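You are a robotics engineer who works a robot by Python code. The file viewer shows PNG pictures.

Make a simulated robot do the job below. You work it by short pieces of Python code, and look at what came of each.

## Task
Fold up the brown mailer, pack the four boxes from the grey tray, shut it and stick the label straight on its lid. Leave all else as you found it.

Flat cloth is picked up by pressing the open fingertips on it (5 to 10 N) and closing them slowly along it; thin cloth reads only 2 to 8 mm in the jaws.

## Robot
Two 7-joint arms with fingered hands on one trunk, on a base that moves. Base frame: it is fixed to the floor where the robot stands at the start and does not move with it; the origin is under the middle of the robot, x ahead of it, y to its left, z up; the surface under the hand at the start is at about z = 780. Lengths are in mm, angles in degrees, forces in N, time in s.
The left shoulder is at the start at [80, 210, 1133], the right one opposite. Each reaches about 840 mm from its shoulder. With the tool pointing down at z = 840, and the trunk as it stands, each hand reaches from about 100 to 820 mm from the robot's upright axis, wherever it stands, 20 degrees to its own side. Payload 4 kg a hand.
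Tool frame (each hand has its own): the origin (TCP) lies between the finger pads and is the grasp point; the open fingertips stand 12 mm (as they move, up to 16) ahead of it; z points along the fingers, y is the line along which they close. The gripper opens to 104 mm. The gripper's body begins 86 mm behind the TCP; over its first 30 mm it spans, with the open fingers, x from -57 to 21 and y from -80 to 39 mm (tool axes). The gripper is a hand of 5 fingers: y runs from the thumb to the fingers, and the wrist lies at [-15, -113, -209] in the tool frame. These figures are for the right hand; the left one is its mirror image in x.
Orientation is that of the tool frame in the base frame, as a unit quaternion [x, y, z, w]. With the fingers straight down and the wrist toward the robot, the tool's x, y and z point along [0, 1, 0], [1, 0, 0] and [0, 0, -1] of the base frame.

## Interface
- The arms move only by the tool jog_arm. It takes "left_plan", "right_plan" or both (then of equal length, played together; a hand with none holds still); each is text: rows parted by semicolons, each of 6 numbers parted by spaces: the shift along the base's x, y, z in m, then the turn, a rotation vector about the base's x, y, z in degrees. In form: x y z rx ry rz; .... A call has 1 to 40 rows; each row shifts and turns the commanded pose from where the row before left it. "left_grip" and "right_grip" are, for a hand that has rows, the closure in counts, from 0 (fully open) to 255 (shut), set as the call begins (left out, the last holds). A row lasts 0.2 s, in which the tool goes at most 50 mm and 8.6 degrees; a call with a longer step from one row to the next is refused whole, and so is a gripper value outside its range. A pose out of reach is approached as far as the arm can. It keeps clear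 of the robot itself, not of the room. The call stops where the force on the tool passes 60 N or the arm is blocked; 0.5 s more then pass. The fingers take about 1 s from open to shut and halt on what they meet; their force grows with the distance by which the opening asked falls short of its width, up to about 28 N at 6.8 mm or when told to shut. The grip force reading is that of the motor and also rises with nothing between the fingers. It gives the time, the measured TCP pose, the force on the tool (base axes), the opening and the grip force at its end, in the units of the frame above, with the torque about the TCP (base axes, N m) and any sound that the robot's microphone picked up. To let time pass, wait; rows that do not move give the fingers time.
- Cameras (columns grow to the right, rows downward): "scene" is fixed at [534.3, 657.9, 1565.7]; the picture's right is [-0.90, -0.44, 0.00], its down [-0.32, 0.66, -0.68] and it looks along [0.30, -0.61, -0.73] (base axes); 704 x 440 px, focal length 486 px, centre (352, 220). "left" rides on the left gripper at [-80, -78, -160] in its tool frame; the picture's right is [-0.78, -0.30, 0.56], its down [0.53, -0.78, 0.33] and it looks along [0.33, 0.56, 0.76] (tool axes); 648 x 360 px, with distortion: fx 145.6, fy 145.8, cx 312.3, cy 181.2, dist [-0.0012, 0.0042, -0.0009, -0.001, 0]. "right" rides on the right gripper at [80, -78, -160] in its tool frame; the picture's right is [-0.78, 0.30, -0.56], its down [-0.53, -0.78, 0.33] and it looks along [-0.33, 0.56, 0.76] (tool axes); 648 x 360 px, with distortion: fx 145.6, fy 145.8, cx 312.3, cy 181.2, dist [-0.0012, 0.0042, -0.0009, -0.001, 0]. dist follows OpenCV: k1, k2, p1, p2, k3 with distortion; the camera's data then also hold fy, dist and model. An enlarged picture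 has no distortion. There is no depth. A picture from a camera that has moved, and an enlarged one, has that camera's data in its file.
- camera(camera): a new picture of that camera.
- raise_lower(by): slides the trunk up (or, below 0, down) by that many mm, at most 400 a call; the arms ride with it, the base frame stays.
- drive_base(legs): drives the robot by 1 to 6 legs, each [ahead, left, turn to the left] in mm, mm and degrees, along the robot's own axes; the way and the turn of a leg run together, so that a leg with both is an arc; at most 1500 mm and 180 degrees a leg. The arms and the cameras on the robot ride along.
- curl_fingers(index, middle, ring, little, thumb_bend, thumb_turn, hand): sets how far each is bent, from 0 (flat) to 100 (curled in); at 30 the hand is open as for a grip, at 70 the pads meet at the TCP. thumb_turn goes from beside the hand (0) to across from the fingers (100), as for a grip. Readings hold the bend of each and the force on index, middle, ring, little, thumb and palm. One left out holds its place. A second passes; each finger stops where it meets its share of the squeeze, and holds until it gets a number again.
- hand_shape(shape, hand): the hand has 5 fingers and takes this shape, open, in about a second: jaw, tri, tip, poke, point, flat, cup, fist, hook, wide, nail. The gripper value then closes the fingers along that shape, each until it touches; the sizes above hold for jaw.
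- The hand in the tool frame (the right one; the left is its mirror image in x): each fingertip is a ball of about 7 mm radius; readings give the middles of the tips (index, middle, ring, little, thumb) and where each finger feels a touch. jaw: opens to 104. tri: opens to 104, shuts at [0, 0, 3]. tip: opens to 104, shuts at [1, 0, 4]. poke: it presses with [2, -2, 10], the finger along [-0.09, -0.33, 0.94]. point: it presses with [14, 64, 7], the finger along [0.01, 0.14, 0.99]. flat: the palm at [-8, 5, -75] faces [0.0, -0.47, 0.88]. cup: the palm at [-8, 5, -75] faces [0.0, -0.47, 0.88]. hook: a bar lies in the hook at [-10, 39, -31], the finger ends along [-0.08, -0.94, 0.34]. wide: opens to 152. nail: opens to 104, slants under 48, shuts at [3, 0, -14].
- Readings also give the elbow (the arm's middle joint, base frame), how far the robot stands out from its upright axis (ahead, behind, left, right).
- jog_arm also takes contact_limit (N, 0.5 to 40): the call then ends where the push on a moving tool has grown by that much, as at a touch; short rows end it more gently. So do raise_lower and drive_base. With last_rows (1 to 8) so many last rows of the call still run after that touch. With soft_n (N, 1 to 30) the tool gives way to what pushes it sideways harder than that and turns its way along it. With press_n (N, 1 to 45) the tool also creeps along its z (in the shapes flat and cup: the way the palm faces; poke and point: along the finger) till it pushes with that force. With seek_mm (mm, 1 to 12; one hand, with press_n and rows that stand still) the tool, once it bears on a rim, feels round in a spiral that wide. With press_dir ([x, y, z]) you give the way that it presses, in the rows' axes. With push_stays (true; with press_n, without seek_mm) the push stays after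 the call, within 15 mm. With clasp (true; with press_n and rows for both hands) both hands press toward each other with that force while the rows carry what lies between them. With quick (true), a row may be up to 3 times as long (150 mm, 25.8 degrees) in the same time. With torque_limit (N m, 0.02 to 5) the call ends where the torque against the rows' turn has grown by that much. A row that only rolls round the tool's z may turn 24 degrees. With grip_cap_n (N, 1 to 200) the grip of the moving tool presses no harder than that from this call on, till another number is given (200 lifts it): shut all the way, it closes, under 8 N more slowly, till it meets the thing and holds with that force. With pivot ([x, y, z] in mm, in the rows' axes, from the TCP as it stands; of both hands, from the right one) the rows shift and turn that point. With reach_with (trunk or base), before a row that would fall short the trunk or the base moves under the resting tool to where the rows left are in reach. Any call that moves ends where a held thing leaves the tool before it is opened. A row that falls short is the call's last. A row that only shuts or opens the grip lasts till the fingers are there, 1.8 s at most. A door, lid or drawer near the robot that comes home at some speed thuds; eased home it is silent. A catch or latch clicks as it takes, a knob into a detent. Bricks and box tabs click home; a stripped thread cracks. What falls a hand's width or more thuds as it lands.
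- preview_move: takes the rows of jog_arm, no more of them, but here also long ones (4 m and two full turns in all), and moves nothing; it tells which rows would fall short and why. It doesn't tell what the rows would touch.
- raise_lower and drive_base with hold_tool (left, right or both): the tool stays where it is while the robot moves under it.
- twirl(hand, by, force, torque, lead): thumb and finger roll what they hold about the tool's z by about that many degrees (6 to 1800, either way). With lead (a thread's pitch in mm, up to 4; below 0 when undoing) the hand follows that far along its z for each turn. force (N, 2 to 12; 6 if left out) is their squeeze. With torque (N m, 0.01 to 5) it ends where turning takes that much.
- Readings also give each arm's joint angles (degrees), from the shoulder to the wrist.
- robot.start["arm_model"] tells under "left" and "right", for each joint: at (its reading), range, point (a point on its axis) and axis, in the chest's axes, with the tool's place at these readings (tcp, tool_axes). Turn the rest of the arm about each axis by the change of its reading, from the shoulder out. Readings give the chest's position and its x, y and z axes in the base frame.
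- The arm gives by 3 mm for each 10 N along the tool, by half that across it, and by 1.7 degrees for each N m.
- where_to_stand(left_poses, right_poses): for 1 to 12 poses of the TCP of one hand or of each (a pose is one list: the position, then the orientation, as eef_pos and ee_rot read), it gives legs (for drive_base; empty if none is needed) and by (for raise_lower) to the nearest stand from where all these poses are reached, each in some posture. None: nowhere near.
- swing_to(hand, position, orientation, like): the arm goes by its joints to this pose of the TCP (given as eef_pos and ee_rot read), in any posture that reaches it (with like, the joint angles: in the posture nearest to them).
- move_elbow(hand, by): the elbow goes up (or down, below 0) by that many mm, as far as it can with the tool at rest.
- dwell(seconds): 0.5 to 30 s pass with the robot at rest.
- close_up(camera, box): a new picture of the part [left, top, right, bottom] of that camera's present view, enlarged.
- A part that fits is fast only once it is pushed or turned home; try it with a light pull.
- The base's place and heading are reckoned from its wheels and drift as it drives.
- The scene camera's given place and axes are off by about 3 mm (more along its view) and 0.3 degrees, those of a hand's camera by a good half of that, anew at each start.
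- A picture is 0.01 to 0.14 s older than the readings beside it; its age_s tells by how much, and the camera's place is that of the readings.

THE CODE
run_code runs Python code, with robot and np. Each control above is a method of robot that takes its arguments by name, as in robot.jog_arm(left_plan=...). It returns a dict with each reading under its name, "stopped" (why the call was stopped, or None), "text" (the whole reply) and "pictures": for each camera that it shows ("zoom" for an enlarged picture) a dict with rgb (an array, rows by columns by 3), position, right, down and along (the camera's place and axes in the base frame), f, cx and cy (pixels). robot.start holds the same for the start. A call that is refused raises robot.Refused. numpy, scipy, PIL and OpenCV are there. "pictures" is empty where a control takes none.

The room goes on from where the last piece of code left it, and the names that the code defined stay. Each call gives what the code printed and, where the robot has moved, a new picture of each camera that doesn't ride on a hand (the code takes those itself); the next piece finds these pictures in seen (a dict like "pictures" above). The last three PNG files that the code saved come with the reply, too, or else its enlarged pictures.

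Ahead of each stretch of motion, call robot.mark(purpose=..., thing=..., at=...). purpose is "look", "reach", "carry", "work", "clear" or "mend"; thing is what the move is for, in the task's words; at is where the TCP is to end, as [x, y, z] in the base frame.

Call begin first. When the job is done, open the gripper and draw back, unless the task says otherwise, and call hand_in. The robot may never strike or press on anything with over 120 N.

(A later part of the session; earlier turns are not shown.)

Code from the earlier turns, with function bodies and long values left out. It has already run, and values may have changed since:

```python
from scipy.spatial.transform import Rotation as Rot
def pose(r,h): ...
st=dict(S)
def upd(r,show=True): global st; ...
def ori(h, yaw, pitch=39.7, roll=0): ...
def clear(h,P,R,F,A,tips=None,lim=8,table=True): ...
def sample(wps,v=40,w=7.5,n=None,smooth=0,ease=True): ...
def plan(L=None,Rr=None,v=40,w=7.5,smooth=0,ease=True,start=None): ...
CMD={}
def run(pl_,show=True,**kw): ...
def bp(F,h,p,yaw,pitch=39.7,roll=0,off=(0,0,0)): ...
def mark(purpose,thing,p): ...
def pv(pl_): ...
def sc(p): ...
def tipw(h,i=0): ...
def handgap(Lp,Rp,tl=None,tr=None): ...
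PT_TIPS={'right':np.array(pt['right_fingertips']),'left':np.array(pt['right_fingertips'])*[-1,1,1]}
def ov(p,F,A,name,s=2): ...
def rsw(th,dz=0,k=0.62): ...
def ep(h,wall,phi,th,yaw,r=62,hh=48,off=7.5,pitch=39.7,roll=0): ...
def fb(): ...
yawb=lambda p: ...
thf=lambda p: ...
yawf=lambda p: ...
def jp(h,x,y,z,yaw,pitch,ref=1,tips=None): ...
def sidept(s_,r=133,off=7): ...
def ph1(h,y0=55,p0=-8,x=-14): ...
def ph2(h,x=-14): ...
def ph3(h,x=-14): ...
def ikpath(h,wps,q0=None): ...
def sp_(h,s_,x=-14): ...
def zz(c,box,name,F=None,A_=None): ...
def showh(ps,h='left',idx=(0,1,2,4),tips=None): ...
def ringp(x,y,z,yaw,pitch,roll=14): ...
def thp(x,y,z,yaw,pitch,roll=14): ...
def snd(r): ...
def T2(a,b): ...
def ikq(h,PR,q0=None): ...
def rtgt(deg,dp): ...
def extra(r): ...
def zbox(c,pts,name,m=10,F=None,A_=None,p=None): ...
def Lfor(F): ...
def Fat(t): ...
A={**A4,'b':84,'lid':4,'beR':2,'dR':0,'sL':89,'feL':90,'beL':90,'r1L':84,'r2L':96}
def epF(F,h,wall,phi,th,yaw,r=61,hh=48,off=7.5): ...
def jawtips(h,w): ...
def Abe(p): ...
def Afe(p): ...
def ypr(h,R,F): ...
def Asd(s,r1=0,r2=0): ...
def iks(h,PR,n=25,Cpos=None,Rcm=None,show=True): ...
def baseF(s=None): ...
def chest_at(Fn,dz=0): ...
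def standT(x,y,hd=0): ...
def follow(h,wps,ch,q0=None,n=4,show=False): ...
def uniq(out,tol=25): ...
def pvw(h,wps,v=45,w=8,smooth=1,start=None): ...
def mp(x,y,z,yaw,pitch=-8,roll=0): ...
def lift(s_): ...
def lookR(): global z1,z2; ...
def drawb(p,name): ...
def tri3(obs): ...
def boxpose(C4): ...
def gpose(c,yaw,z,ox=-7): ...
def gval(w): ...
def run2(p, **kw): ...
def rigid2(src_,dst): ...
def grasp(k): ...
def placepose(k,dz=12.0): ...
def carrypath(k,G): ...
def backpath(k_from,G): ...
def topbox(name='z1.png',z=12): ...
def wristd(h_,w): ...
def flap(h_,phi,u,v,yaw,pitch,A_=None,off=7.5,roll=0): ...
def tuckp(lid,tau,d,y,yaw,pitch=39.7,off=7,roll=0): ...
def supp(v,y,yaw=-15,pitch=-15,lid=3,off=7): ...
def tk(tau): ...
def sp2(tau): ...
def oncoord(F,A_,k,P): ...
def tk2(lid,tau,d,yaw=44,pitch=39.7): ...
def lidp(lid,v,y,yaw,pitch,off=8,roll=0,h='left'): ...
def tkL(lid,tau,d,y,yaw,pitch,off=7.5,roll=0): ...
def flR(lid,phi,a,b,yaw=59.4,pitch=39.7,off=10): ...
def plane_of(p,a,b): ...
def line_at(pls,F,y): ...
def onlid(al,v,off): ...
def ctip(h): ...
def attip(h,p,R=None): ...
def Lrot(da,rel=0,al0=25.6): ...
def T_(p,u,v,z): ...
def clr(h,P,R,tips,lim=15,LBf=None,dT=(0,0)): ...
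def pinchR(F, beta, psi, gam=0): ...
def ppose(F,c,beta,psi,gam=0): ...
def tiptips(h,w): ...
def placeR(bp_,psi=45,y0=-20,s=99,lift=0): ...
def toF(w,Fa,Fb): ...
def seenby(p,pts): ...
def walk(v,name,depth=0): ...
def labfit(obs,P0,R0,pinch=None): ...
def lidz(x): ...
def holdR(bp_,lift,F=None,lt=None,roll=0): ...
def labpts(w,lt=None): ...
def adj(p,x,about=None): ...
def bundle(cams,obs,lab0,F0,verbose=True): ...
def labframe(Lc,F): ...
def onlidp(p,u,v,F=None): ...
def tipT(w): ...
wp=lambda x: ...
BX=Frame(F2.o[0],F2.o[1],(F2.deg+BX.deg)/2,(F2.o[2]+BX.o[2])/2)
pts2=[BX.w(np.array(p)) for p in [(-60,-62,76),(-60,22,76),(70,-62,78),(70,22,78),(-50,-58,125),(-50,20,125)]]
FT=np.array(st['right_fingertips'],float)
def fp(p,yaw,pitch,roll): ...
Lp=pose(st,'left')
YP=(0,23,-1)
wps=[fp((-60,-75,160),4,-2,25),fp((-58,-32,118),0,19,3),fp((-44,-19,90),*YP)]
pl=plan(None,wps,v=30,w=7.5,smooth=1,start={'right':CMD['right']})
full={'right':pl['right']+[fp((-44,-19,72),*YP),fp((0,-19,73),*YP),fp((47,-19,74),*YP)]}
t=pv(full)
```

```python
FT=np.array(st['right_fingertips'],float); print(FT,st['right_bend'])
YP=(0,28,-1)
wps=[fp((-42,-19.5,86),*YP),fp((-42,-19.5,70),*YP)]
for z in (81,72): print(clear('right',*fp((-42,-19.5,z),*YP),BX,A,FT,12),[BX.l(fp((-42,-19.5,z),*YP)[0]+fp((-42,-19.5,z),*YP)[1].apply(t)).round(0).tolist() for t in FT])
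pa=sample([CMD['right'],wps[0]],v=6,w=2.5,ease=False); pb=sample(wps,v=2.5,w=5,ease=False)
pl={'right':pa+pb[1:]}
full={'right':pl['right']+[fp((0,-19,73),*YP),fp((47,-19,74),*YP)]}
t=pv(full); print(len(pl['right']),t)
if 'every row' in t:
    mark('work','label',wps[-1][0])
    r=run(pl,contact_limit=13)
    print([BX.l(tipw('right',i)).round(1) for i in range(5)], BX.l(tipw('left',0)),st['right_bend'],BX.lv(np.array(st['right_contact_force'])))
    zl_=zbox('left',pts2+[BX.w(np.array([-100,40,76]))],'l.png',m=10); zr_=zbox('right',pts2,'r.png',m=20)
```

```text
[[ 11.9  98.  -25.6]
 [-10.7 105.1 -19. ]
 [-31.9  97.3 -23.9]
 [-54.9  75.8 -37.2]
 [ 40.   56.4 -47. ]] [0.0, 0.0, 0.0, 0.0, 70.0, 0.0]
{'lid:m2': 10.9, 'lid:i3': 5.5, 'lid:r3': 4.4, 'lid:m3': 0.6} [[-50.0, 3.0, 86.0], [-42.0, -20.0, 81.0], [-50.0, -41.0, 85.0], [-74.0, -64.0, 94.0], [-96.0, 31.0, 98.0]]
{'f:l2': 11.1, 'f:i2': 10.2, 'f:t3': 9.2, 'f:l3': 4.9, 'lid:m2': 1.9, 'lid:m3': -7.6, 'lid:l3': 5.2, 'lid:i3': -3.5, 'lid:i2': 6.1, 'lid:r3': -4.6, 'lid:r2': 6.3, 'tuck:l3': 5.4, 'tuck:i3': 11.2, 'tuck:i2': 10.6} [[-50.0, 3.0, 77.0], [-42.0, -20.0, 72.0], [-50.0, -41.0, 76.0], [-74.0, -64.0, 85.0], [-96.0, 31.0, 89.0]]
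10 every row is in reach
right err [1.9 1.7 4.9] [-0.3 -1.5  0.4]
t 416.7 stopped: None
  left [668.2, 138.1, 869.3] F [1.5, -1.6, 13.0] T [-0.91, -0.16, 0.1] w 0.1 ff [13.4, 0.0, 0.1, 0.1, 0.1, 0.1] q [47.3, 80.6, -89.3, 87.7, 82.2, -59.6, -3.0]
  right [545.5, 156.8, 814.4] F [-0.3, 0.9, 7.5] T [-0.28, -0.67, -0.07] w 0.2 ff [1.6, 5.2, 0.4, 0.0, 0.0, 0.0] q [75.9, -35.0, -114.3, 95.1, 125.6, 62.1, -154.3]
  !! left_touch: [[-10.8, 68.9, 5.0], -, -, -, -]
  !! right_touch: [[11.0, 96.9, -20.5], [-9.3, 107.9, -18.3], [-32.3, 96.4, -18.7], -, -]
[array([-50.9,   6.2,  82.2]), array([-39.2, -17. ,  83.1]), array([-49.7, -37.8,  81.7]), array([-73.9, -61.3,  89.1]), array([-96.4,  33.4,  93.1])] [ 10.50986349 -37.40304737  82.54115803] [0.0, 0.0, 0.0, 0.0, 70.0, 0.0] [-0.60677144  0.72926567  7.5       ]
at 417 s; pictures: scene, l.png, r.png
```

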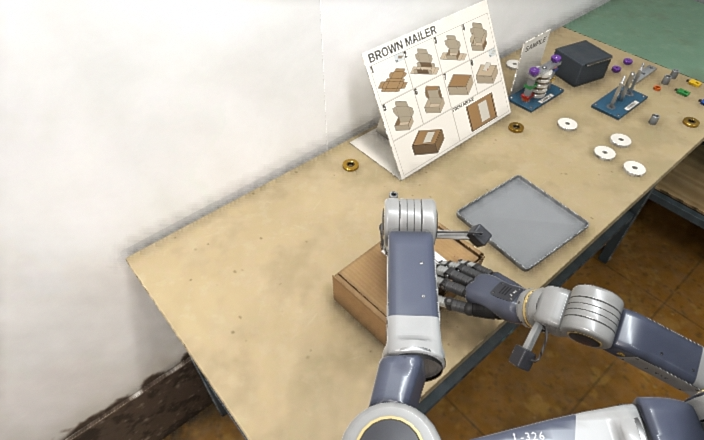

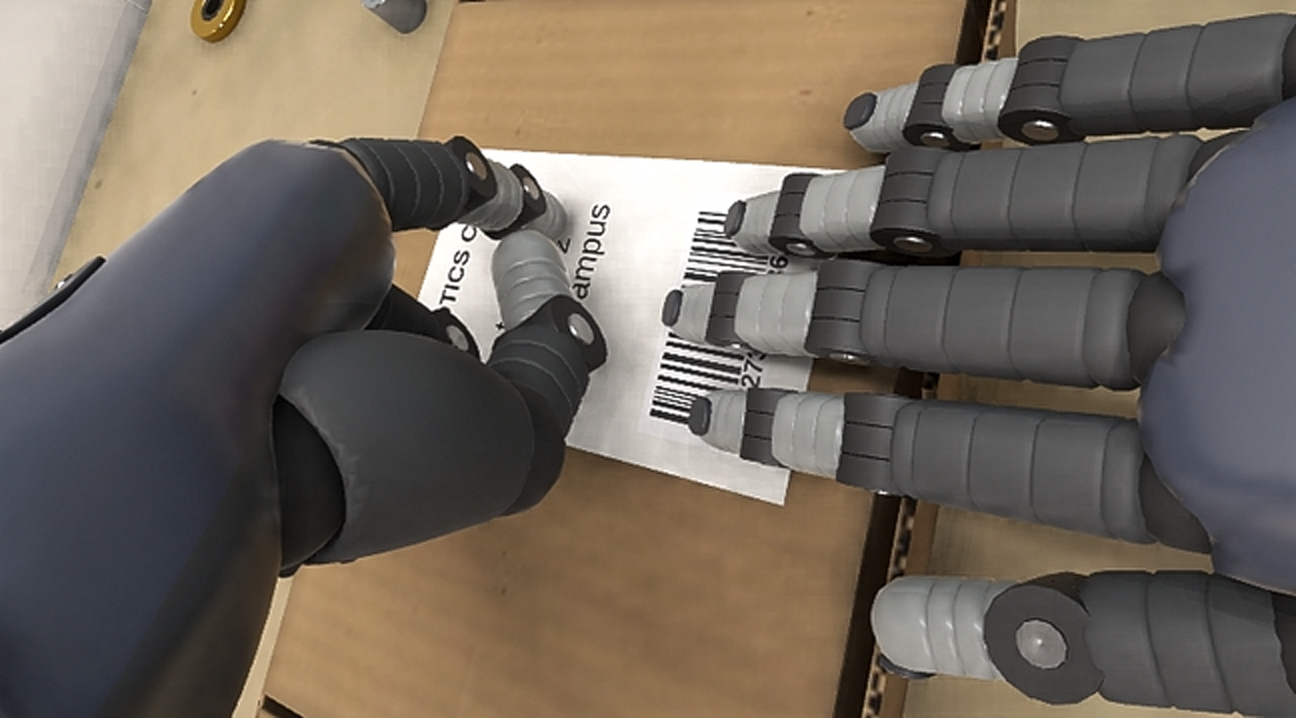

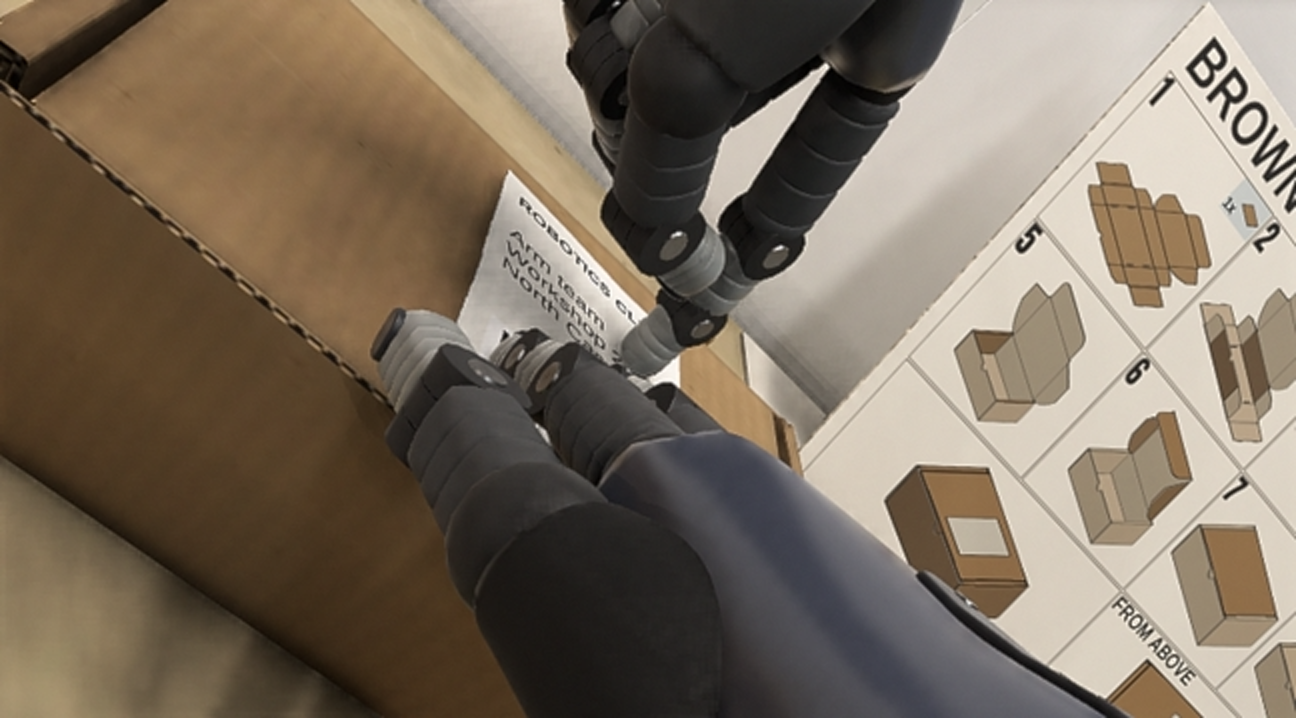

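```python
YP=(0,29,0)
w1=fp((-43,-20.5,64),*YP)
mark('work','label',w1[0])
r=upd(robot.curl_fingers(index=2,ring=2.5,hand='right'))
print(st['right_bend'],st['right_shape'])
f=BX.lv(np.array(st['right_contact_force']))[2]
dz=max(0,(15-f)*1.3); print('dz',dz)
w1=fp((-43,-20.5,70-dz),*YP)
if dz>1:
    r=run({'right':sample([CMD['right'],w1],v=3,w=5,ease=False)},contact_limit=10)
print([BX.l(tipw('right',i)).round(1) for i in range(5)], BX.l(tipw('left',0)),st['right_bend'],BX.lv(np.array(st['right_contact_force'])))
zl_=zbox('left',pts2+[BX.w(np.array([-100,40,76]))],'l.png',m=10)
```

```text
t 418.0 stopped: None
  left [668.2, 138.1, 869.1] F [1.7, -2.3, 12.1] T [-0.86, -0.17, 0.11] w 96.3 ff [12.2, 0.0, 0.0, 0.0, 0.0, 0.0] q [47.3, 80.6, -89.3, 87.7, 82.2, -59.6, -3.0]
  right [546.2, 157.0, 814.7] F [-1.7, -0.5, 8.1] T [-0.3, -0.78, -0.03] w 39.4 ff [3.3, 4.0, 0.7, 0.1, 0.1, 0.0] q [75.8, -34.9, -114.3, 95.2, 125.5, 62.0, -154.2]
  !! left_touch: [[-10.7, 69.1, 5.2], -, -, -, -]
  !! right_touch: [[10.6, 96.4, -20.1], [-10.3, 107.1, -17.7], [-32.7, 96.9, -18.5], -, -]
[0.0, 0.0, 0.0, 0.0, 70.0, 0.0] fingers
dz 8.97
right err [3.6 1.9 7.3] [-1.2 -2.8  0.2]
t 419.1 stopped: None
  left [668.1, 138.3, 869.3] F [1.6, -0.9, 13.0] T [-0.9, -0.19, 0.14] w 0.1 ff [13.0, 0.0, 0.1, 0.0, 0.1, 0.0] q [47.3, 80.6, -89.3, 87.6, 82.2, -59.6, -3.0]
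  right [545.8, 158.0, 809.7] F [0.5, 0.6, 13.2] T [-0.61, -1.11, 0.11] w 39.5 ff [3.6, 5.6, 4.4, 0.1, 0.0, 0.1] q [75.2, -34.6, -113.8, 94.7, 125.1, 61.2, -152.6]
  !! left_touch: [[-10.6, 68.9, 4.4], -, -, -, -]
  !! right_touch: [[11.4, 97.1, -21.8], [-10.7, 109.5, -18.5], [-33.1, 98.2, -21.1], -, -]
[array([-51.5,   5.6,  79.7]), array([-39. , -17.1,  80. ]), array([-50.3, -39.5,  79.4]), array([-75.1, -61.3,  84.4]), array([-96.6,  33.5,  89.1])] [  9.97054814 -35.42308464  83.22053704] [0.0, 0.0, 0.0, 0.0, 70.0, 0.0] [ 0.24755168  0.74075513 13.2       ]
at 419 s; pictures: scene, l.png
```

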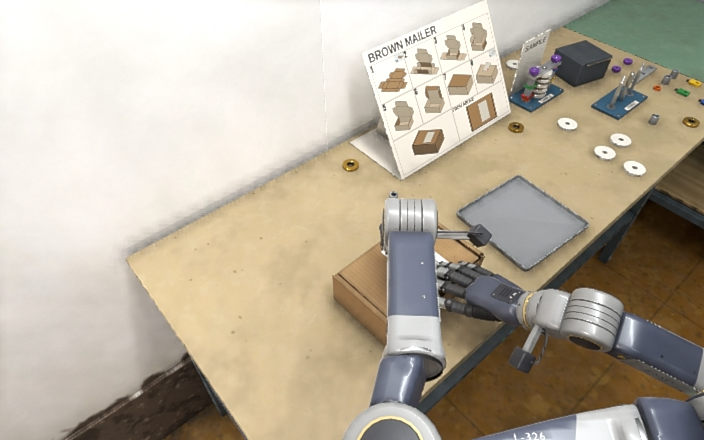

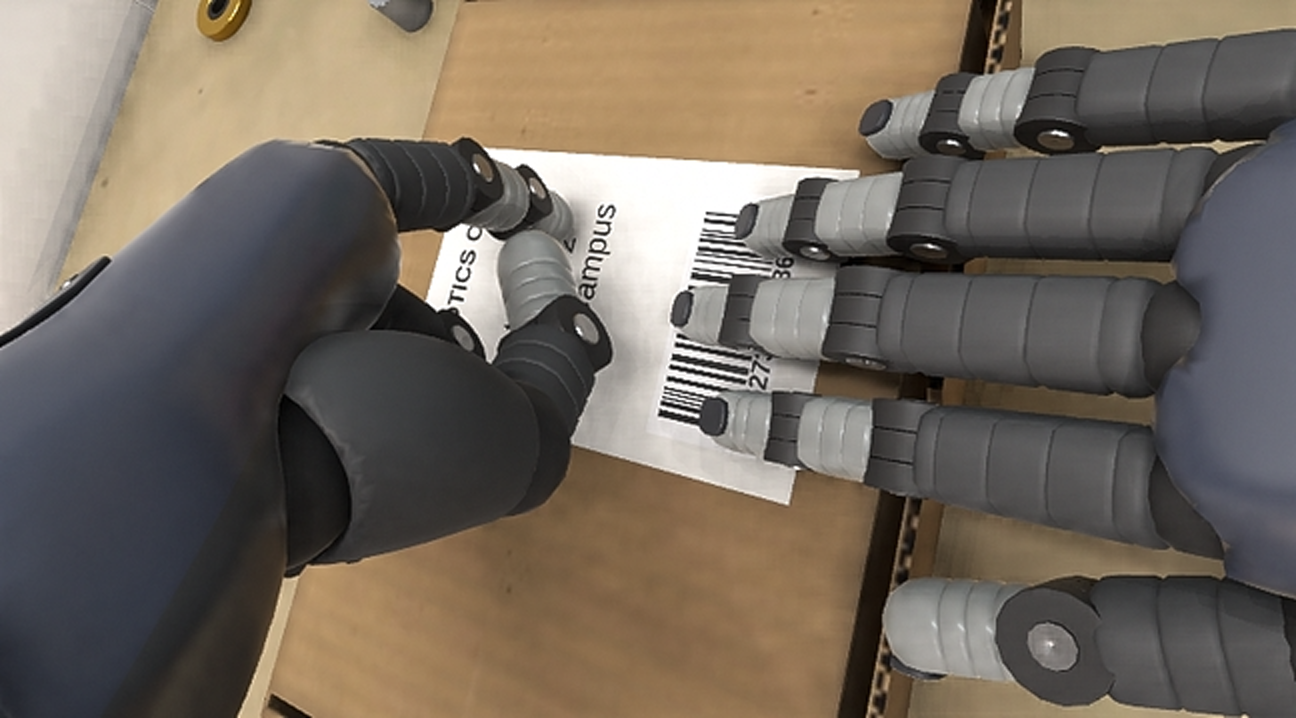

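```python
Rp=pose(st,'right'); FTn=np.array(st['right_fingertips'],float)
wps=[attip('left',np.array(p)) for p in[(9,-35.5,90.),(11,-28,108.),(15,60,108.),(15,74,92.),(15,75,85.)]]
pa=sample([CMD['left'],wps[0]],v=7,w=5,ease=False); pb=sample(wps,v=25,w=5,smooth=1)
pl={'left':pa+pb[1:]}
print(len(pl['left'])-1,min(handgap(w,Rp,PT_TIPS['left'],FTn) for w in pl['left'][2:]))
wL=attip('left',np.array([15,75,78.]))
for dx in(0,30,60,88):
    w=(Rp[0]+BX.wv(np.array([dx,0,dx*0.033])),Rp[1]); print(dx,handgap(wL,w,PT_TIPS['left'],FTn),clear('right',*w,BX,A,FTn,8))
t=pv(pl); print(t)
if 'every row' in t:
    mark('reach','brown mailer',wps[-1][0])
    r=run(pl,show=False)
    w1=attip('left',np.array([15,75,70.]))
    mark('work','brown mailer',w1[0])
    r=run({'left':sample([CMD['left'],w1],v=4,w=5,ease=False)},contact_limit=16)
    print(BX.l(tipw('left',0)),BX.lv(np.array(st['left_contact_force'])),BX.lv(np.array(st['right_contact_force'])))
    zl_=zbox('left',pts2+[BX.w(np.array([-100,40,76]))],'l.png',m=10); zr_=zbox('right',pts2,'r.png',m=20)
```

```text
10 (29, np.str_('t3'), np.str_('m3'))
0 (82, np.str_('i3'), np.str_('i3')) {'f:l3': 3.9, 'lid:m2': 8.0, 'lid:m3': -0.6, 'lid:l3': 5.0, 'lid:i3': -0.4, 'lid:r3': -0.8, 'tuck:l3': 5.1}
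30 (64, np.str_('i3'), np.str_('i3')) {'lid:m2': 8.0, 'lid:m3': -0.6, 'lid:l3': 5.0, 'lid:i3': -0.4, 'lid:r3': -0.8}
60 (51, np.str_('i2'), np.str_('t3')) {'lid:m2': 8.0, 'lid:m3': -0.6, 'lid:l3': 5.0, 'lid:i3': -0.4, 'lid:r3': -0.8}
88 (32, np.str_('i2'), np.str_('t3')) {'lid:m2': 8.0, 'lid:m3': -0.6, 'lid:l3': 5.0, 'lid:i3': -0.4, 'lid:r3': -0.8}
every row is in reach
left err [ 0.8 -0.8 11.7] [-1.1 -0.4  0. ]
t 423.2 stopped: stopped in row 4 (left hand): the force on the tool changed by as much as was asked; the commanded pose now lies on the row's line, as far along as the tool got
  left [714.0, 240.1, 870.1] F [0.3, 0.3, 2.8] T [-0.14, -0.05, 0.06] w 95.7 ff [2.9, 0.0, 0.1, 0.0, 0.0, 0.1] q [60.4, 79.8, -86.3, 84.1, 90.2, -64.6, -22.1]
  right [545.7, 156.6, 810.0] F [1.0, -0.2, 4.3] T [-0.24, -0.39, 0.04] w 40.5 ff [0.1, 3.1, 1.5, 0.0, 0.1, 0.0] q [74.7, -34.6, -114.0, 95.3, 124.3, 61.4, -152.6]
  !! left_touch: [[-10.7, 68.9, 4.8], -, -, -, -]
  !! right_touch: [-, [-10.8, 108.1, -17.9], [-32.9, 97.3, -19.9], -, -]
[17.34197715 74.67970435 83.15342221] [0.17035198 0.38856171 2.8       ] [1.0042594  0.17737831 4.3       ]
at 423 s; pictures: scene, l.png, r.png
```

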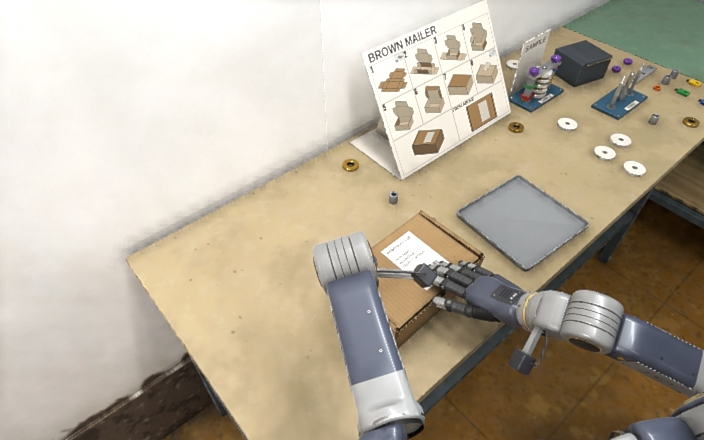

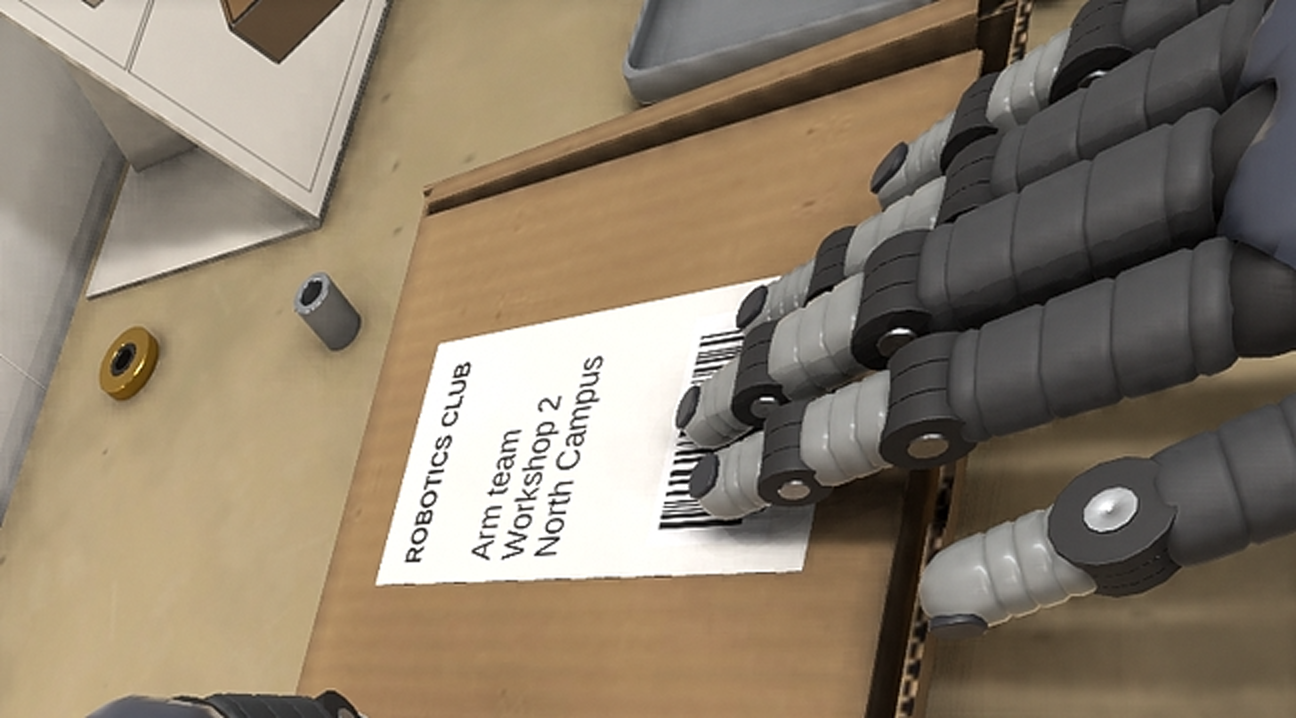

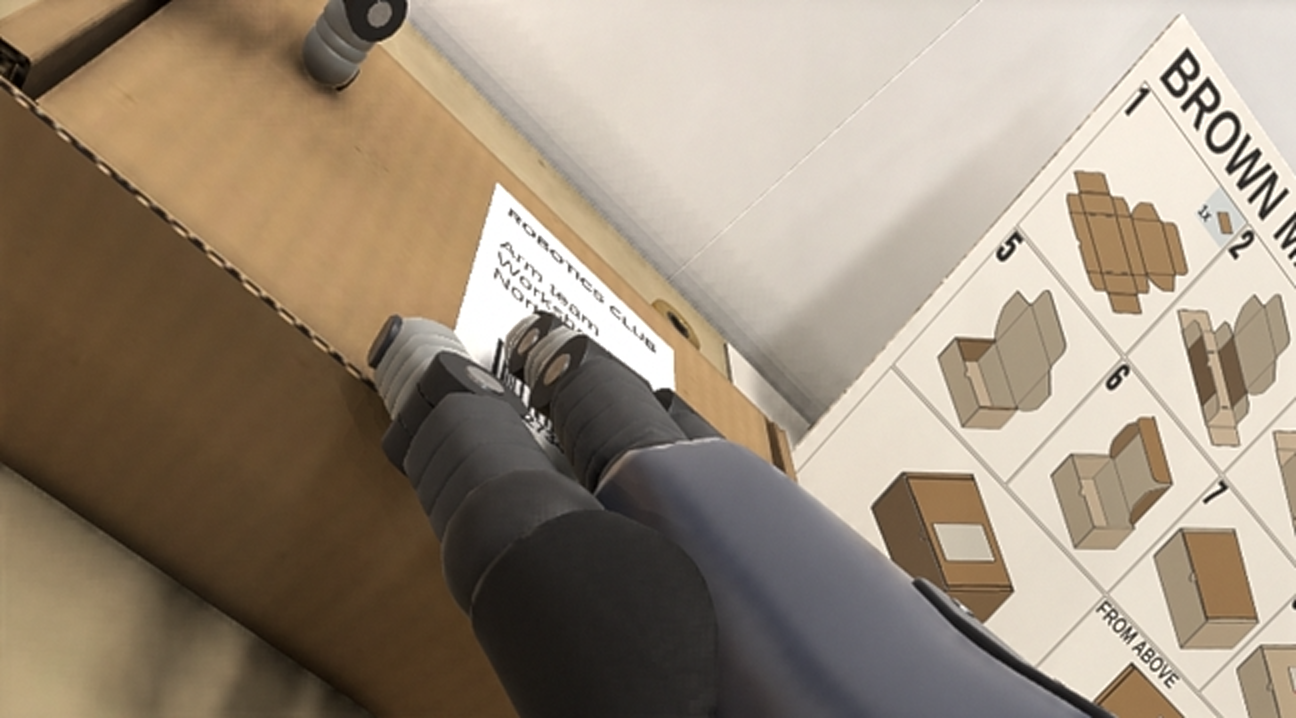

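```python
CMD['left']=pose(st,'left'); CMD['right']=pose(st,'right')
print(ypr('right',CMD['right'][1],BX))
def relw(h,d,dp=0,base=None):
    P,R=base or CMD[h]
    if dp:
        tip=P+R.apply(FT[1]); Rn=Rot.from_rotvec(BX.wv(np.array([0,np.radians(dp),0])))*R; P=tip-Rn.apply(FT[1]); R=Rn
    return P+BX.wv(np.array(d,float)),R
L=[CMD['left']]+[relw('left',(0,0,-z)) for z in(3.5,7,10,10,10,10,10)]
Rr=[CMD['right'],relw('right',(0,0,-3.5),0.8),relw('right',(0,0,-7.5),1.7),relw('right',(0,0,-11),2.5)]+[relw('right',(x,0,-11+0.033*x),2.5) for x in(4,11,18,25)]
pl={'left':L,'right':Rr}
t=pv(pl); print(t)
if 'every row' in t:
    mark('work','label',Rr[-1][0])
    r=run(pl)
    print([BX.l(tipw('right',i)).round(1) for i in range(5)],BX.l(tipw('left',0)),BX.lv(np.array(st['left_contact_force'])),BX.lv(np.array(st['right_contact_force'])))
    zl_=zbox('left',pts2+[BX.w(np.array([-100,40,76]))],'l.png',m=10)
```

```text
[ 0.16749651 25.39722173 -0.55512389]
every row is in reach
left err [ 1.1 -0.6  6.7] [-1.3 -0.4  0.7]
right err [0.1 0.7 5.1] [-0.6 -1.4  0. ]
t 425.1 stopped: None
  left [715.1, 239.5, 866.8] F [3.8, 2.8, 16.1] T [-1.01, -0.25, 0.28] w 0.0 ff [15.6, 0.1, 0.0, 0.1, 0.1, 0.1] q [60.8, 78.7, -86.2, 83.9, 89.7, -63.4, -22.4]
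  right [567.4, 148.9, 809.2] F [-5.5, 1.8, 11.1] T [-0.69, -1.13, -0.14] w 40.5 ff [0.1, 6.1, 4.9, 0.1, 0.0, 0.0] q [80.9, -38.2, -114.6, 91.2, 125.3, 59.1, -156.7]
  !! left_touch: [[-11.4, 69.1, 3.9], -, -, -, -]
  !! right_touch: [-, [-11.3, 110.0, -20.8], [-33.1, 100.6, -23.3], -, -]
[array([-24.3,   6. ,  83.7]), array([-14.2, -16.8,  78.7]), array([-26.1, -39.9,  79.3]), array([-51.1, -61.3,  83.8]), array([-72.9,  33.5,  88. ])] [19.49674307 73.40046243 81.56626285] [ 2.52147466  3.99025883 16.1       ] [-5.77800469 -0.32351475 11.1       ]
at 425 s; pictures: scene, l.png
```

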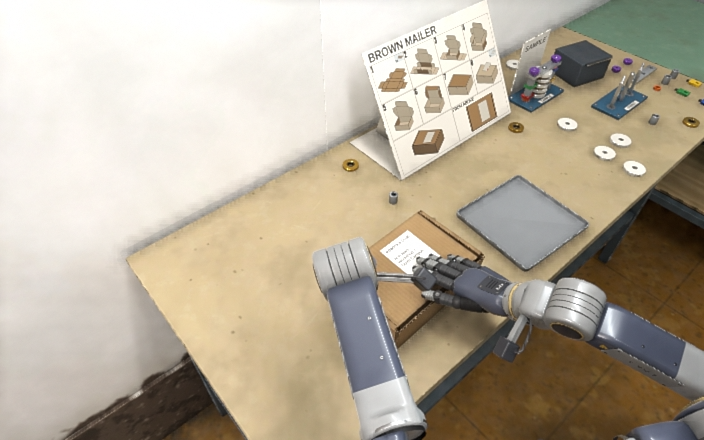

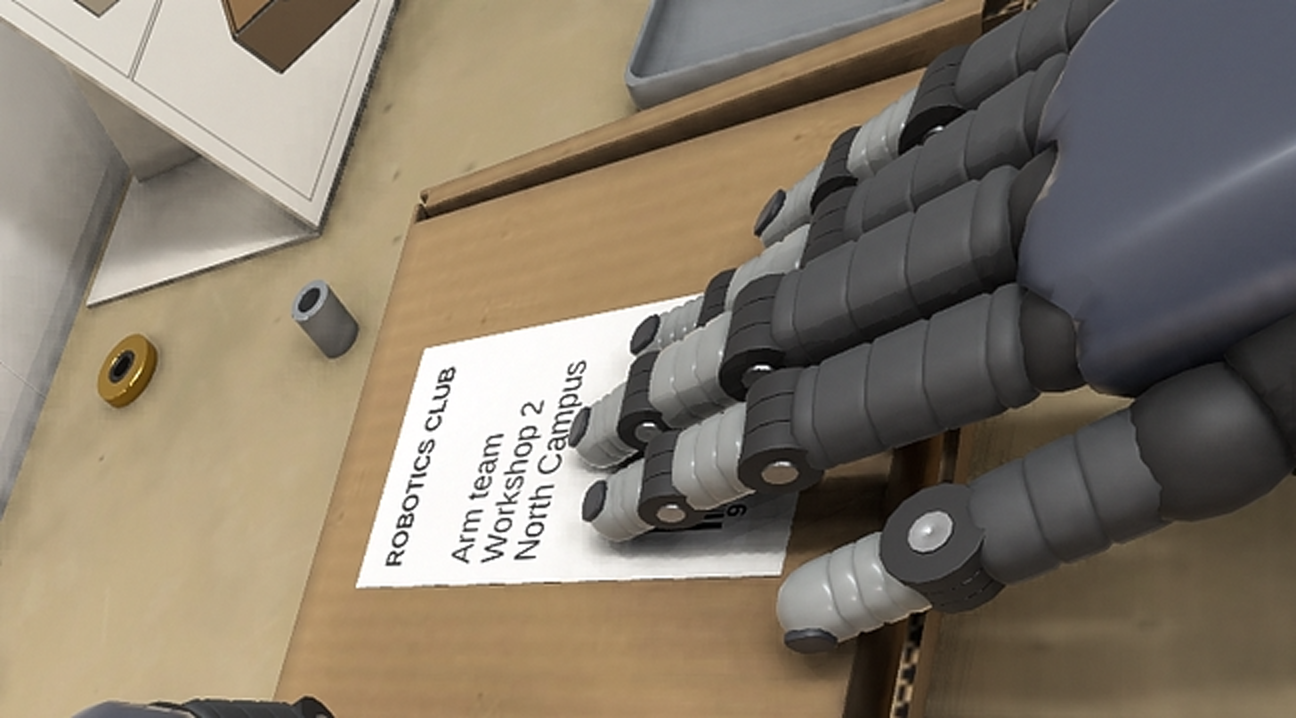

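```python
print('label BL',onlidp(zl_,357,587),'BR',onlidp(zl_,425,348),'FL',onlidp(zl_,781,576))
print('lid back',onlidp(zl_,417,222),onlidp(zl_,278,696),'lid front',onlidp(zl_,893,460),onlidp(zl_,846,716),'lid right',onlidp(zl_,430,218),onlidp(zl_,920,70))
print(st['right_fingertips'],st['right_bend'])
mark('work','label',CMD['right'][0])
r=upd(robot.curl_fingers(index=4,hand='right'))
print(st['right_fingertips'],st['right_bend'],[BX.l(tipw('right',i)).round(1) for i in range(5)])
```

```text
label BL [55.9 16.1 77.1] BR [ 55.  -61.3  77.1] FL [-59.3  18.3  73.3]
lid back [  72.  -110.    77.6] [74.  49.9 77.7] lid front [-77.1  -7.3  72.7] [-77.2  49.8  72.7] lid right [  67.1 -110.    77.5] [ -67.6 -109.1   73. ]
[[12.2, 102.4, -31.4], [-10.7, 110.9, -24.1], [-33.7, 99.2, -27.2], [-54.9, 75.8, -37.2], [40.0, 56.4, -47.0]] [0.0, 0.0, 0.0, 0.0, 70.0, 0.0]
t 426.2 stopped: None
  left [716.3, 240.1, 867.7] F [4.9, 2.2, 14.8] T [-1.03, -0.24, 0.37] w 0.0 ff [15.2, 0.1, 0.0, 0.0, 0.0, 0.0] q [60.8, 78.7, -86.2, 83.9, 89.6, -63.2, -22.2]
  right [568.4, 149.1, 810.6] F [-3.7, 1.0, 9.7] T [-0.62, -1.17, -0.08] w 39.6 ff [2.2, 5.6, 3.6, 0.0, 0.0, 0.1] q [80.9, -38.1, -114.6, 91.3, 125.5, 59.0, -156.8]
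  !! left_touch: [[-11.9, 69.1, 5.1], -, -, -, -]
  !! right_touch: [[11.1, 98.5, -23.1], [-10.8, 110.8, -21.2], [-32.9, 99.5, -23.4], -, -]
[[12.4, 98.9, -27.8], [-10.7, 110.9, -24.1], [-33.7, 99.2, -27.2], [-54.9, 75.8, -37.2], [40.0, 56.4, -47.0]] [0.0, 0.0, 0.0, 0.0, 70.0, 0.0] [array([-26.1,   6.7,  80.9]), array([-13.4, -16.3,  80.2]), array([-25.3, -39.4,  80.7]), array([-50.2, -60.8,  85.2]), array([-72.1,  34. ,  89.5])]
at 426 s; pictures: scene
```

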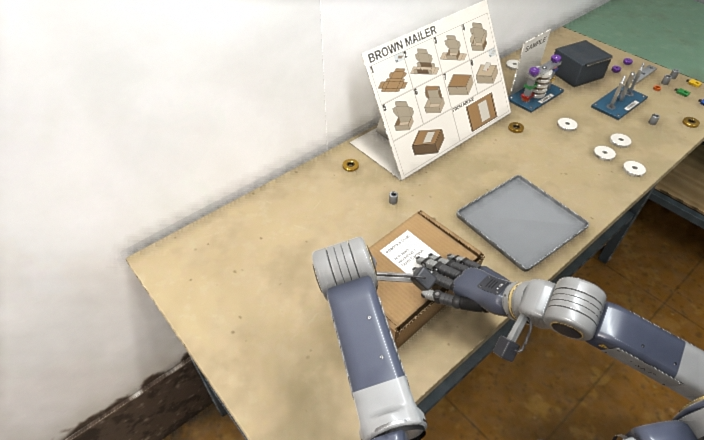

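```python
P0,R0=CMD['right']
def rollw(w,dr):
    P,R=w; tip=P+R.apply(FT[1]); Rn=Rot.from_rotvec(BX.wv(np.array([np.radians(dr),0,0])))*R; return tip-Rn.apply(FT[1]),Rn
Rr=[CMD['right']]+[rollw(relw('right',(x,-0.04*x,-min(4.5,x*0.6)+0.033*x),min(1,x/8)),-min(2.0,x/4)) for x in(4,11,19,27,35,43,51,58,62,62)]
print(ypr('right',Rr[-1][1],BX))
pl={'right':Rr}
t=pv(pl); print(t)
if 'every row' in t:
    mark('work','label',Rr[-1][0])
    r=run(pl)
    print([BX.l(tipw('right',i)).round(1) for i in range(5)],BX.l(tipw('left',0)),BX.lv(np.array(st['left_contact_force'])),BX.lv(np.array(st['right_contact_force'])))
    zl_=zbox('left',pts2+[BX.w(np.array([-100,40,76]))],'l.png',m=10)
```

```text
[-0.9309076  28.88397347 -2.82772396]
every row is in reach
right err [-0.5  3.4  6.3] [-0.6 -2.   0. ]
t 428.7 stopped: None
  left [716.6, 239.7, 867.9] F [5.4, 0.8, 15.6] T [-1.03, -0.26, 0.37] w 0.0 ff [15.2, 0.0, 0.0, 0.0, 0.1, 0.0] q [60.7, 78.6, -86.3, 83.9, 89.5, -63.1, -22.1]
  right [622.5, 125.7, 809.4] F [-5.1, 1.7, 12.8] T [-0.62, -1.3, 0.01] w 40.8 ff [3.3, 6.7, 2.3, 0.0, 0.0, 0.0] q [94.2, -45.0, -117.8, 80.1, 123.8, 54.3, -161.6]
  !! left_touch: [[-10.7, 68.6, 5.0], -, -, -, -]
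  !! right_touch: [[11.5, 100.0, -26.6], [-10.6, 110.5, -23.8], [-33.0, 99.7, -26.1], -, -]
[array([35.1,  5.1, 82. ]), array([ 45.8, -17.9,  82.6]), array([ 33.4, -40.4,  83. ]), array([  9. , -61.2,  85.2]), array([-12.7,  33.7,  86.6])] [19.85842269 75.52052117 82.13249644] [ 4.73927693  2.70910579 15.6       ] [-5.36902727 -0.27119388 12.8       ]
at 429 s; pictures: scene, l.png
```

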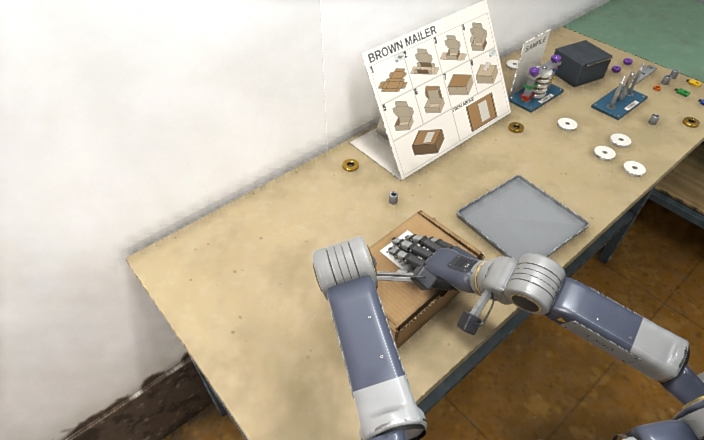

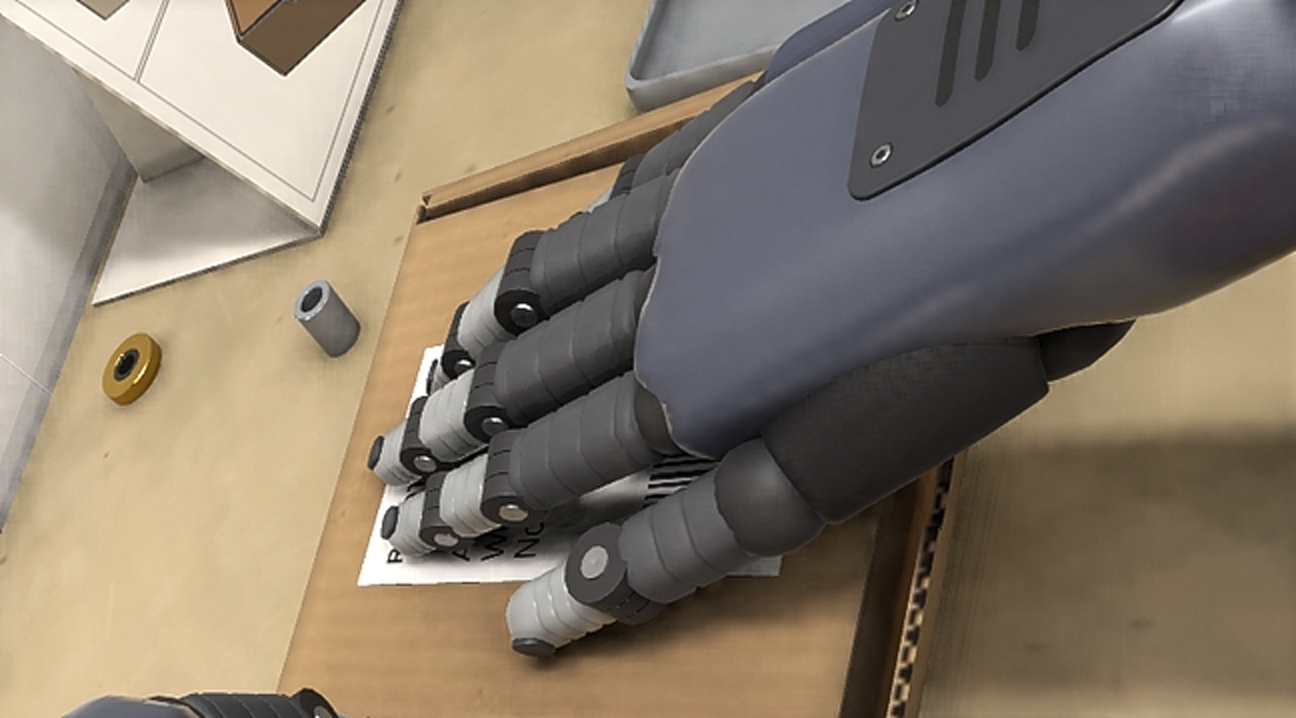

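```python
base=CMD['right']
def sw(dx,dy,a=1,dr=0): return rollw(relw('right',(dx,dy,0.033*dx-1.0*a),4*a,base),2*a+dr)
path=[(3,3,.5,0),(5,6,1,-1)]+[(x,6+0.02*(5-x),1,-1) for x in(0,-11,-23,-35,-47,-59,-71,-81,-88)]+[(-89,2,1,0),(-89,-4,1,.7),(-88,-10,1,1.2)]+[(x,-10.5-0.02*(x+88),1,1.2) for x in(-81,-71,-59,-47,-35,-23,-11,-2,4,5)]
Rr=[base]+[sw(*p) for p in path]
pl={'right':Rr}
print(pv(pl))
# clearance with the real (deflected) pose
Pm,Rm=pose(st,'right'); dR=Rm*base[1].inv(); FTn=np.array(st['right_fingertips'],float)
tipoff=(Pm+Rm.apply(FT[1]))-(base[0]+base[1].apply(FT[1]))
for w in Rr[2::3]:
    R=dR*w[1]; P=w[0]+w[1].apply(FT[1])+tipoff-R.apply(FT[1])
    print([BX.l(P+R.apply(t)).round(0).tolist() for t in FTn],{k:v for k,v in clear('right',P,R,BX,A,FTn,7).items() if k[-2] in 'tl' or 'palm' in k},handgap(pose(st,'left'),(P,R),None,FTn)[0])
```

```text
every row is in reach
[[41.0, 11.0, 82.0], [51.0, -12.0, 81.0], [39.0, -35.0, 82.0], [15.0, -55.0, 86.0], [-7.0, 39.0, 90.0]] {'lid:l3': 3.5} 30
[[13.0, 12.0, 81.0], [23.0, -11.0, 81.0], [11.0, -34.0, 81.0], [-13.0, -55.0, 85.0], [-35.0, 40.0, 89.0]] {'lid:l3': 3.5} 50
[[-23.0, 12.0, 80.0], [-13.0, -11.0, 79.0], [-25.0, -33.0, 80.0], [-49.0, -54.0, 84.0], [-71.0, 41.0, 88.0]] {'f:t3': 6.8, 'lid:l3': 3.5} 63
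[[-52.0, 13.0, 79.0], [-42.0, -10.0, 78.0], [-54.0, -33.0, 79.0], [-78.0, -54.0, 83.0], [-100.0, 41.0, 87.0]] {'f:l3': 0.8, 'lid:l3': 3.6, 'tuck:l3': 3.6} 82
[[-52.0, -5.0, 80.0], [-42.0, -28.0, 78.0], [-54.0, -51.0, 78.0], [-78.0, -72.0, 81.0], [-100.0, 23.0, 89.0]] {'f:l3': -0.3, 'lid:l3': 1.9, 'tuck:l3': 1.9} 94
[[-23.0, -7.0, 81.0], [-13.0, -30.0, 79.0], [-25.0, -52.0, 79.0], [-49.0, -73.0, 82.0], [-71.0, 21.0, 90.0]] {'lid:l3': 1.8} 79
[[13.0, -7.0, 82.0], [23.0, -30.0, 80.0], [11.0, -53.0, 80.0], [-13.0, -74.0, 83.0], [-35.0, 21.0, 91.0]] {'lid:l3': 1.8} 62
[[40.0, -8.0, 83.0], [50.0, -31.0, 81.0], [38.0, -53.0, 81.0], [14.0, -74.0, 84.0], [-8.0, 20.0, 92.0]] {'lid:l3': 1.8} 47
at 429 s; pictures: scene
```

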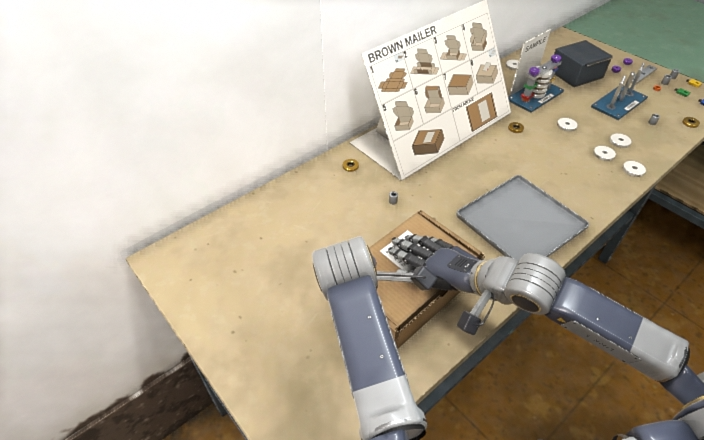

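```python
mark('work','label',base[0])
r=upd(robot.curl_fingers(index=7.5,middle=1.5,ring=7,hand='right'))
def sw(dx,dy,a=1,dr=0): return rollw(relw('right',(dx,dy,0.033*dx),5.5*a,base),1.5*a+dr)
path=[(3,3,.5,0),(6,5.5,1,-.7)]+[(x,5.5+0.015*(5-x),1,-.7) for x in(1,-10,-22,-34,-46,-58,-69,-78,-84)]+[(-85,2,1,0),(-85,-4,1,.5),(-84,-10,1,.7)]+[(x,-10-0.015*(x+84),1,.7) for x in(-78,-69,-58,-46,-34,-22,-10,-1,5,6)]
Rr=[base]+[sw(*p) for p in path]; pl={'right':Rr}
t=pv(pl); print(t)
Pm,Rm=pose(st,'right'); dR=Rm*base[1].inv(); FTn=np.array(st['right_fingertips'],float)
tipoff=(Pm+Rm.apply(FT[1]))-(base[0]+base[1].apply(FT[1]))
worst=9
for i,w in enumerate(Rr[2:]):
    R=dR*w[1]; P=w[0]+w[1].apply(FT[1])+tipoff-R.apply(FT[1])
    c={k:v for k,v in clear('right',P,R,BX,A,FTn,9).items() if k[-2] in 'tl' or 'palm' in k}; worst=min([worst]+list(c.values()))
    if i%4==0 or i in(9,12): print([BX.l(P+R.apply(t_)).round(0).tolist() for t_ in FTn],c)
print('worst',worst)
```

```text
t 429.7 stopped: None
  left [716.1, 238.2, 868.4] F [5.2, -0.6, 15.1] T [-1.01, -0.26, 0.38] w 95.9 ff [15.0, 0.0, 0.0, 0.1, 0.1, 0.1] q [60.7, 78.6, -86.2, 83.9, 89.5, -63.1, -22.1]
  right [622.8, 125.4, 809.5] F [-4.3, 2.2, 12.7] T [-0.64, -1.3, -0.06] w 40.8 ff [4.5, 5.2, 3.1, 0.0, 0.1, 0.0] q [94.2, -45.1, -117.8, 80.1, 123.8, 54.4, -161.6]
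  !! left_touch: [[-11.3, 67.3, 4.7], -, -, -, -]
  !! right_touch: [[12.9, 100.7, -26.2], [-11.6, 112.5, -22.8], [-32.9, 98.6, -25.0], -, -]
every row is in reach
[[42.0, 11.0, 83.0], [55.0, -12.0, 83.0], [41.0, -34.0, 83.0], [17.0, -56.0, 88.0], [-5.0, 39.0, 93.0]] {'lid:l3': 5.6}
[[2.0, 12.0, 82.0], [15.0, -11.0, 82.0], [1.0, -34.0, 82.0], [-23.0, -56.0, 87.0], [-45.0, 39.0, 91.0]] {'lid:l3': 5.6}
[[-42.0, 12.0, 80.0], [-29.0, -11.0, 80.0], [-43.0, -33.0, 81.0], [-67.0, -55.0, 85.0], [-89.0, 40.0, 90.0]] {'f:t3': 6.3, 'lid:l3': 5.6, 'tuck:l3': 8.4}
[[-48.0, 12.0, 80.0], [-35.0, -11.0, 80.0], [-49.0, -33.0, 80.0], [-73.0, -55.0, 85.0], [-95.0, 40.0, 90.0]] {'f:l3': 5.7, 'lid:l3': 5.6, 'tuck:l3': 6.0}
[[-48.0, -5.0, 81.0], [-35.0, -28.0, 80.0], [-49.0, -50.0, 80.0], [-73.0, -72.0, 84.0], [-95.0, 23.0, 91.0]] {'f:l3': 5.0, 'lid:l3': 4.5, 'tuck:l3': 4.9}
[[-10.0, -5.0, 82.0], [3.0, -28.0, 81.0], [-11.0, -51.0, 81.0], [-35.0, -73.0, 85.0], [-57.0, 22.0, 92.0]] {'lid:l3': 4.5}
[[35.0, -6.0, 84.0], [48.0, -29.0, 83.0], [34.0, -51.0, 83.0], [10.0, -73.0, 87.0], [-12.0, 21.0, 94.0]] {'lid:l3': 4.5}
worst 4.3
at 430 s; pictures: scene
```

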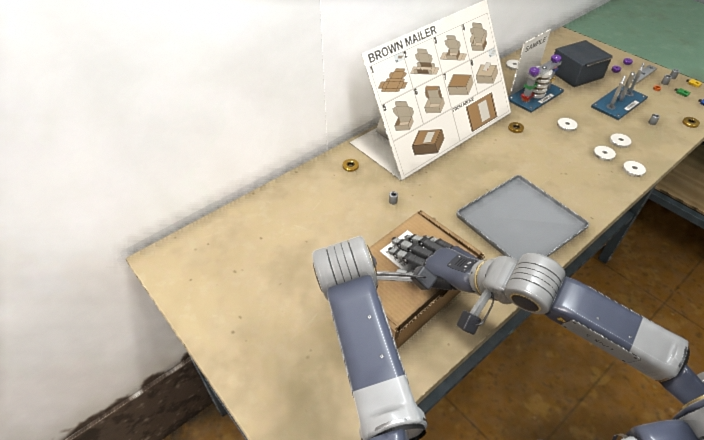

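```python
def sw(dx,dy,a=1,dr=0,dz=0): return rollw(relw('right',(dx,dy,0.033*dx+dz),5.5*a,base),1.5*a+dr)
p1=[(2,3,.5,0,-1),(3,5.5,1,-1,-2)]+[(x,5.5+0.015*(5-x),1,-1,-3.5) for x in(-2,-12,-24,-36,-48,-60,-71,-80,-86,-88)]
p2=[(-88,2,1,0,-3),(-88,-4,1,.7,-2.5),(-87,-10,1,1.2,-2)]+[(x,-10.5-0.015*(x+84),1,1.2,-1.5) for x in(-80,-70,-58,-46,-34,-22,-11,-3,2,3)]
R1=[base]+[sw(*p) for p in p1]; R2=[R1[-1]]+[sw(*p) for p in p2]
mark('work','label',R1[-1][0])
r=run({'right':R1})
print([BX.l(tipw('right',i)).round(1) for i in range(5)],BX.l(tipw('left',0)),BX.lv(np.array(st['left_contact_force'])),BX.lv(np.array(st['right_contact_force'])))
ff=st['right_finger forces']; 
zl_=zbox('left',pts2+[BX.w(np.array([-100,40,76]))],'l.png',m=10)
if not r['stopped'] and ff[3]<1 and ff[4]<1 and abs(BX.l(tipw('left',0))[0]-19)<8:
    mark('work','label',R2[-1][0])
    r=run({'right':R2})
    print([BX.l(tipw('right',i)).round(1) for i in range(5)],BX.l(tipw('left',0)),BX.lv(np.array(st['left_contact_force'])),BX.lv(np.array(st['right_contact_force'])))
    zl2=zbox('left',pts2+[BX.w(np.array([-100,40,76]))],'l2.png',m=10)
```

```text
right err [ 1.2 -0.6  7.2] [-0.7 -1.7 -0.1]
t 432.5 stopped: None
  left [715.1, 240.2, 867.4] F [-0.5, 2.8, 17.0] T [-1.12, -0.18, 0.09] w 95.9 ff [17.3, 0.0, 0.0, 0.0, 0.0, 0.0] q [60.9, 78.6, -86.1, 84.1, 90.0, -63.4, -22.7]
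  right [541.8, 161.6, 813.7] F [4.8, -1.7, 13.6] T [-0.55, -0.98, 0.12] w 41.4 ff [2.9, 5.0, 5.4, 0.1, 0.0, 0.0] q [79.5, -40.9, -115.0, 92.8, 124.4, 67.4, -159.3]
  !! left_touch: [[-10.8, 67.9, 5.1], -, -, -, -]
  !! right_touch: [[11.0, 103.1, -30.6], [-11.1, 114.9, -27.8], [-32.5, 101.6, -28.2], -, -]
[array([-48.3,   8.7,  80.4]), array([-35.1, -13. ,  80.6]), array([-47.3, -35.2,  80.7]), array([-74.1, -57.5,  82.4]), array([-95.3,  37.4,  86.4])] [16.68529365 75.65464842 81.38193748] [-1.48407347  2.42642246 17.        ] [ 5.08957043  0.16208902 13.6       ]
right err [0.5 1.5 8.1] [-1.1 -1.7 -0.4]
t 435.6 stopped: None
  left [714.4, 239.6, 866.8] F [4.3, 1.9, 14.1] T [-1.01, -0.25, 0.4] w 95.9 ff [14.8, 0.0, 0.0, 0.0, 0.1, 0.0] q [60.8, 78.7, -86.2, 84.0, 89.5, -63.3, -22.0]
  right [619.5, 114.2, 819.9] F [-4.6, 1.7, 13.6] T [-0.79, -1.28, -0.13] w 39.3 ff [1.6, 4.4, 7.3, 0.0, 0.0, 0.0] q [97.7, -49.0, -116.9, 81.4, 128.4, 60.2, -169.0]
  !! left_touch: [[-11.5, 68.5, 3.4], -, -, -, -]
  !! right_touch: [[12.2, 99.1, -26.0], [-12.7, 111.8, -24.0], [-34.9, 100.2, -25.9], -, -]
[array([39.8, -8.1, 83.8]), array([ 53.9, -33.1,  82.6]), array([ 40.1, -55.1,  83.3]), array([ 15.2, -75.2,  87. ]), array([-5.7, 19.6, 94. ])] [17.70009794 73.69424966 82.36892655] [ 3.31455066  3.33372973 14.1       ] [-4.90326586 -0.08935244 13.6       ]
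at 436 s; pictures: scene, l.png, l2.png
```

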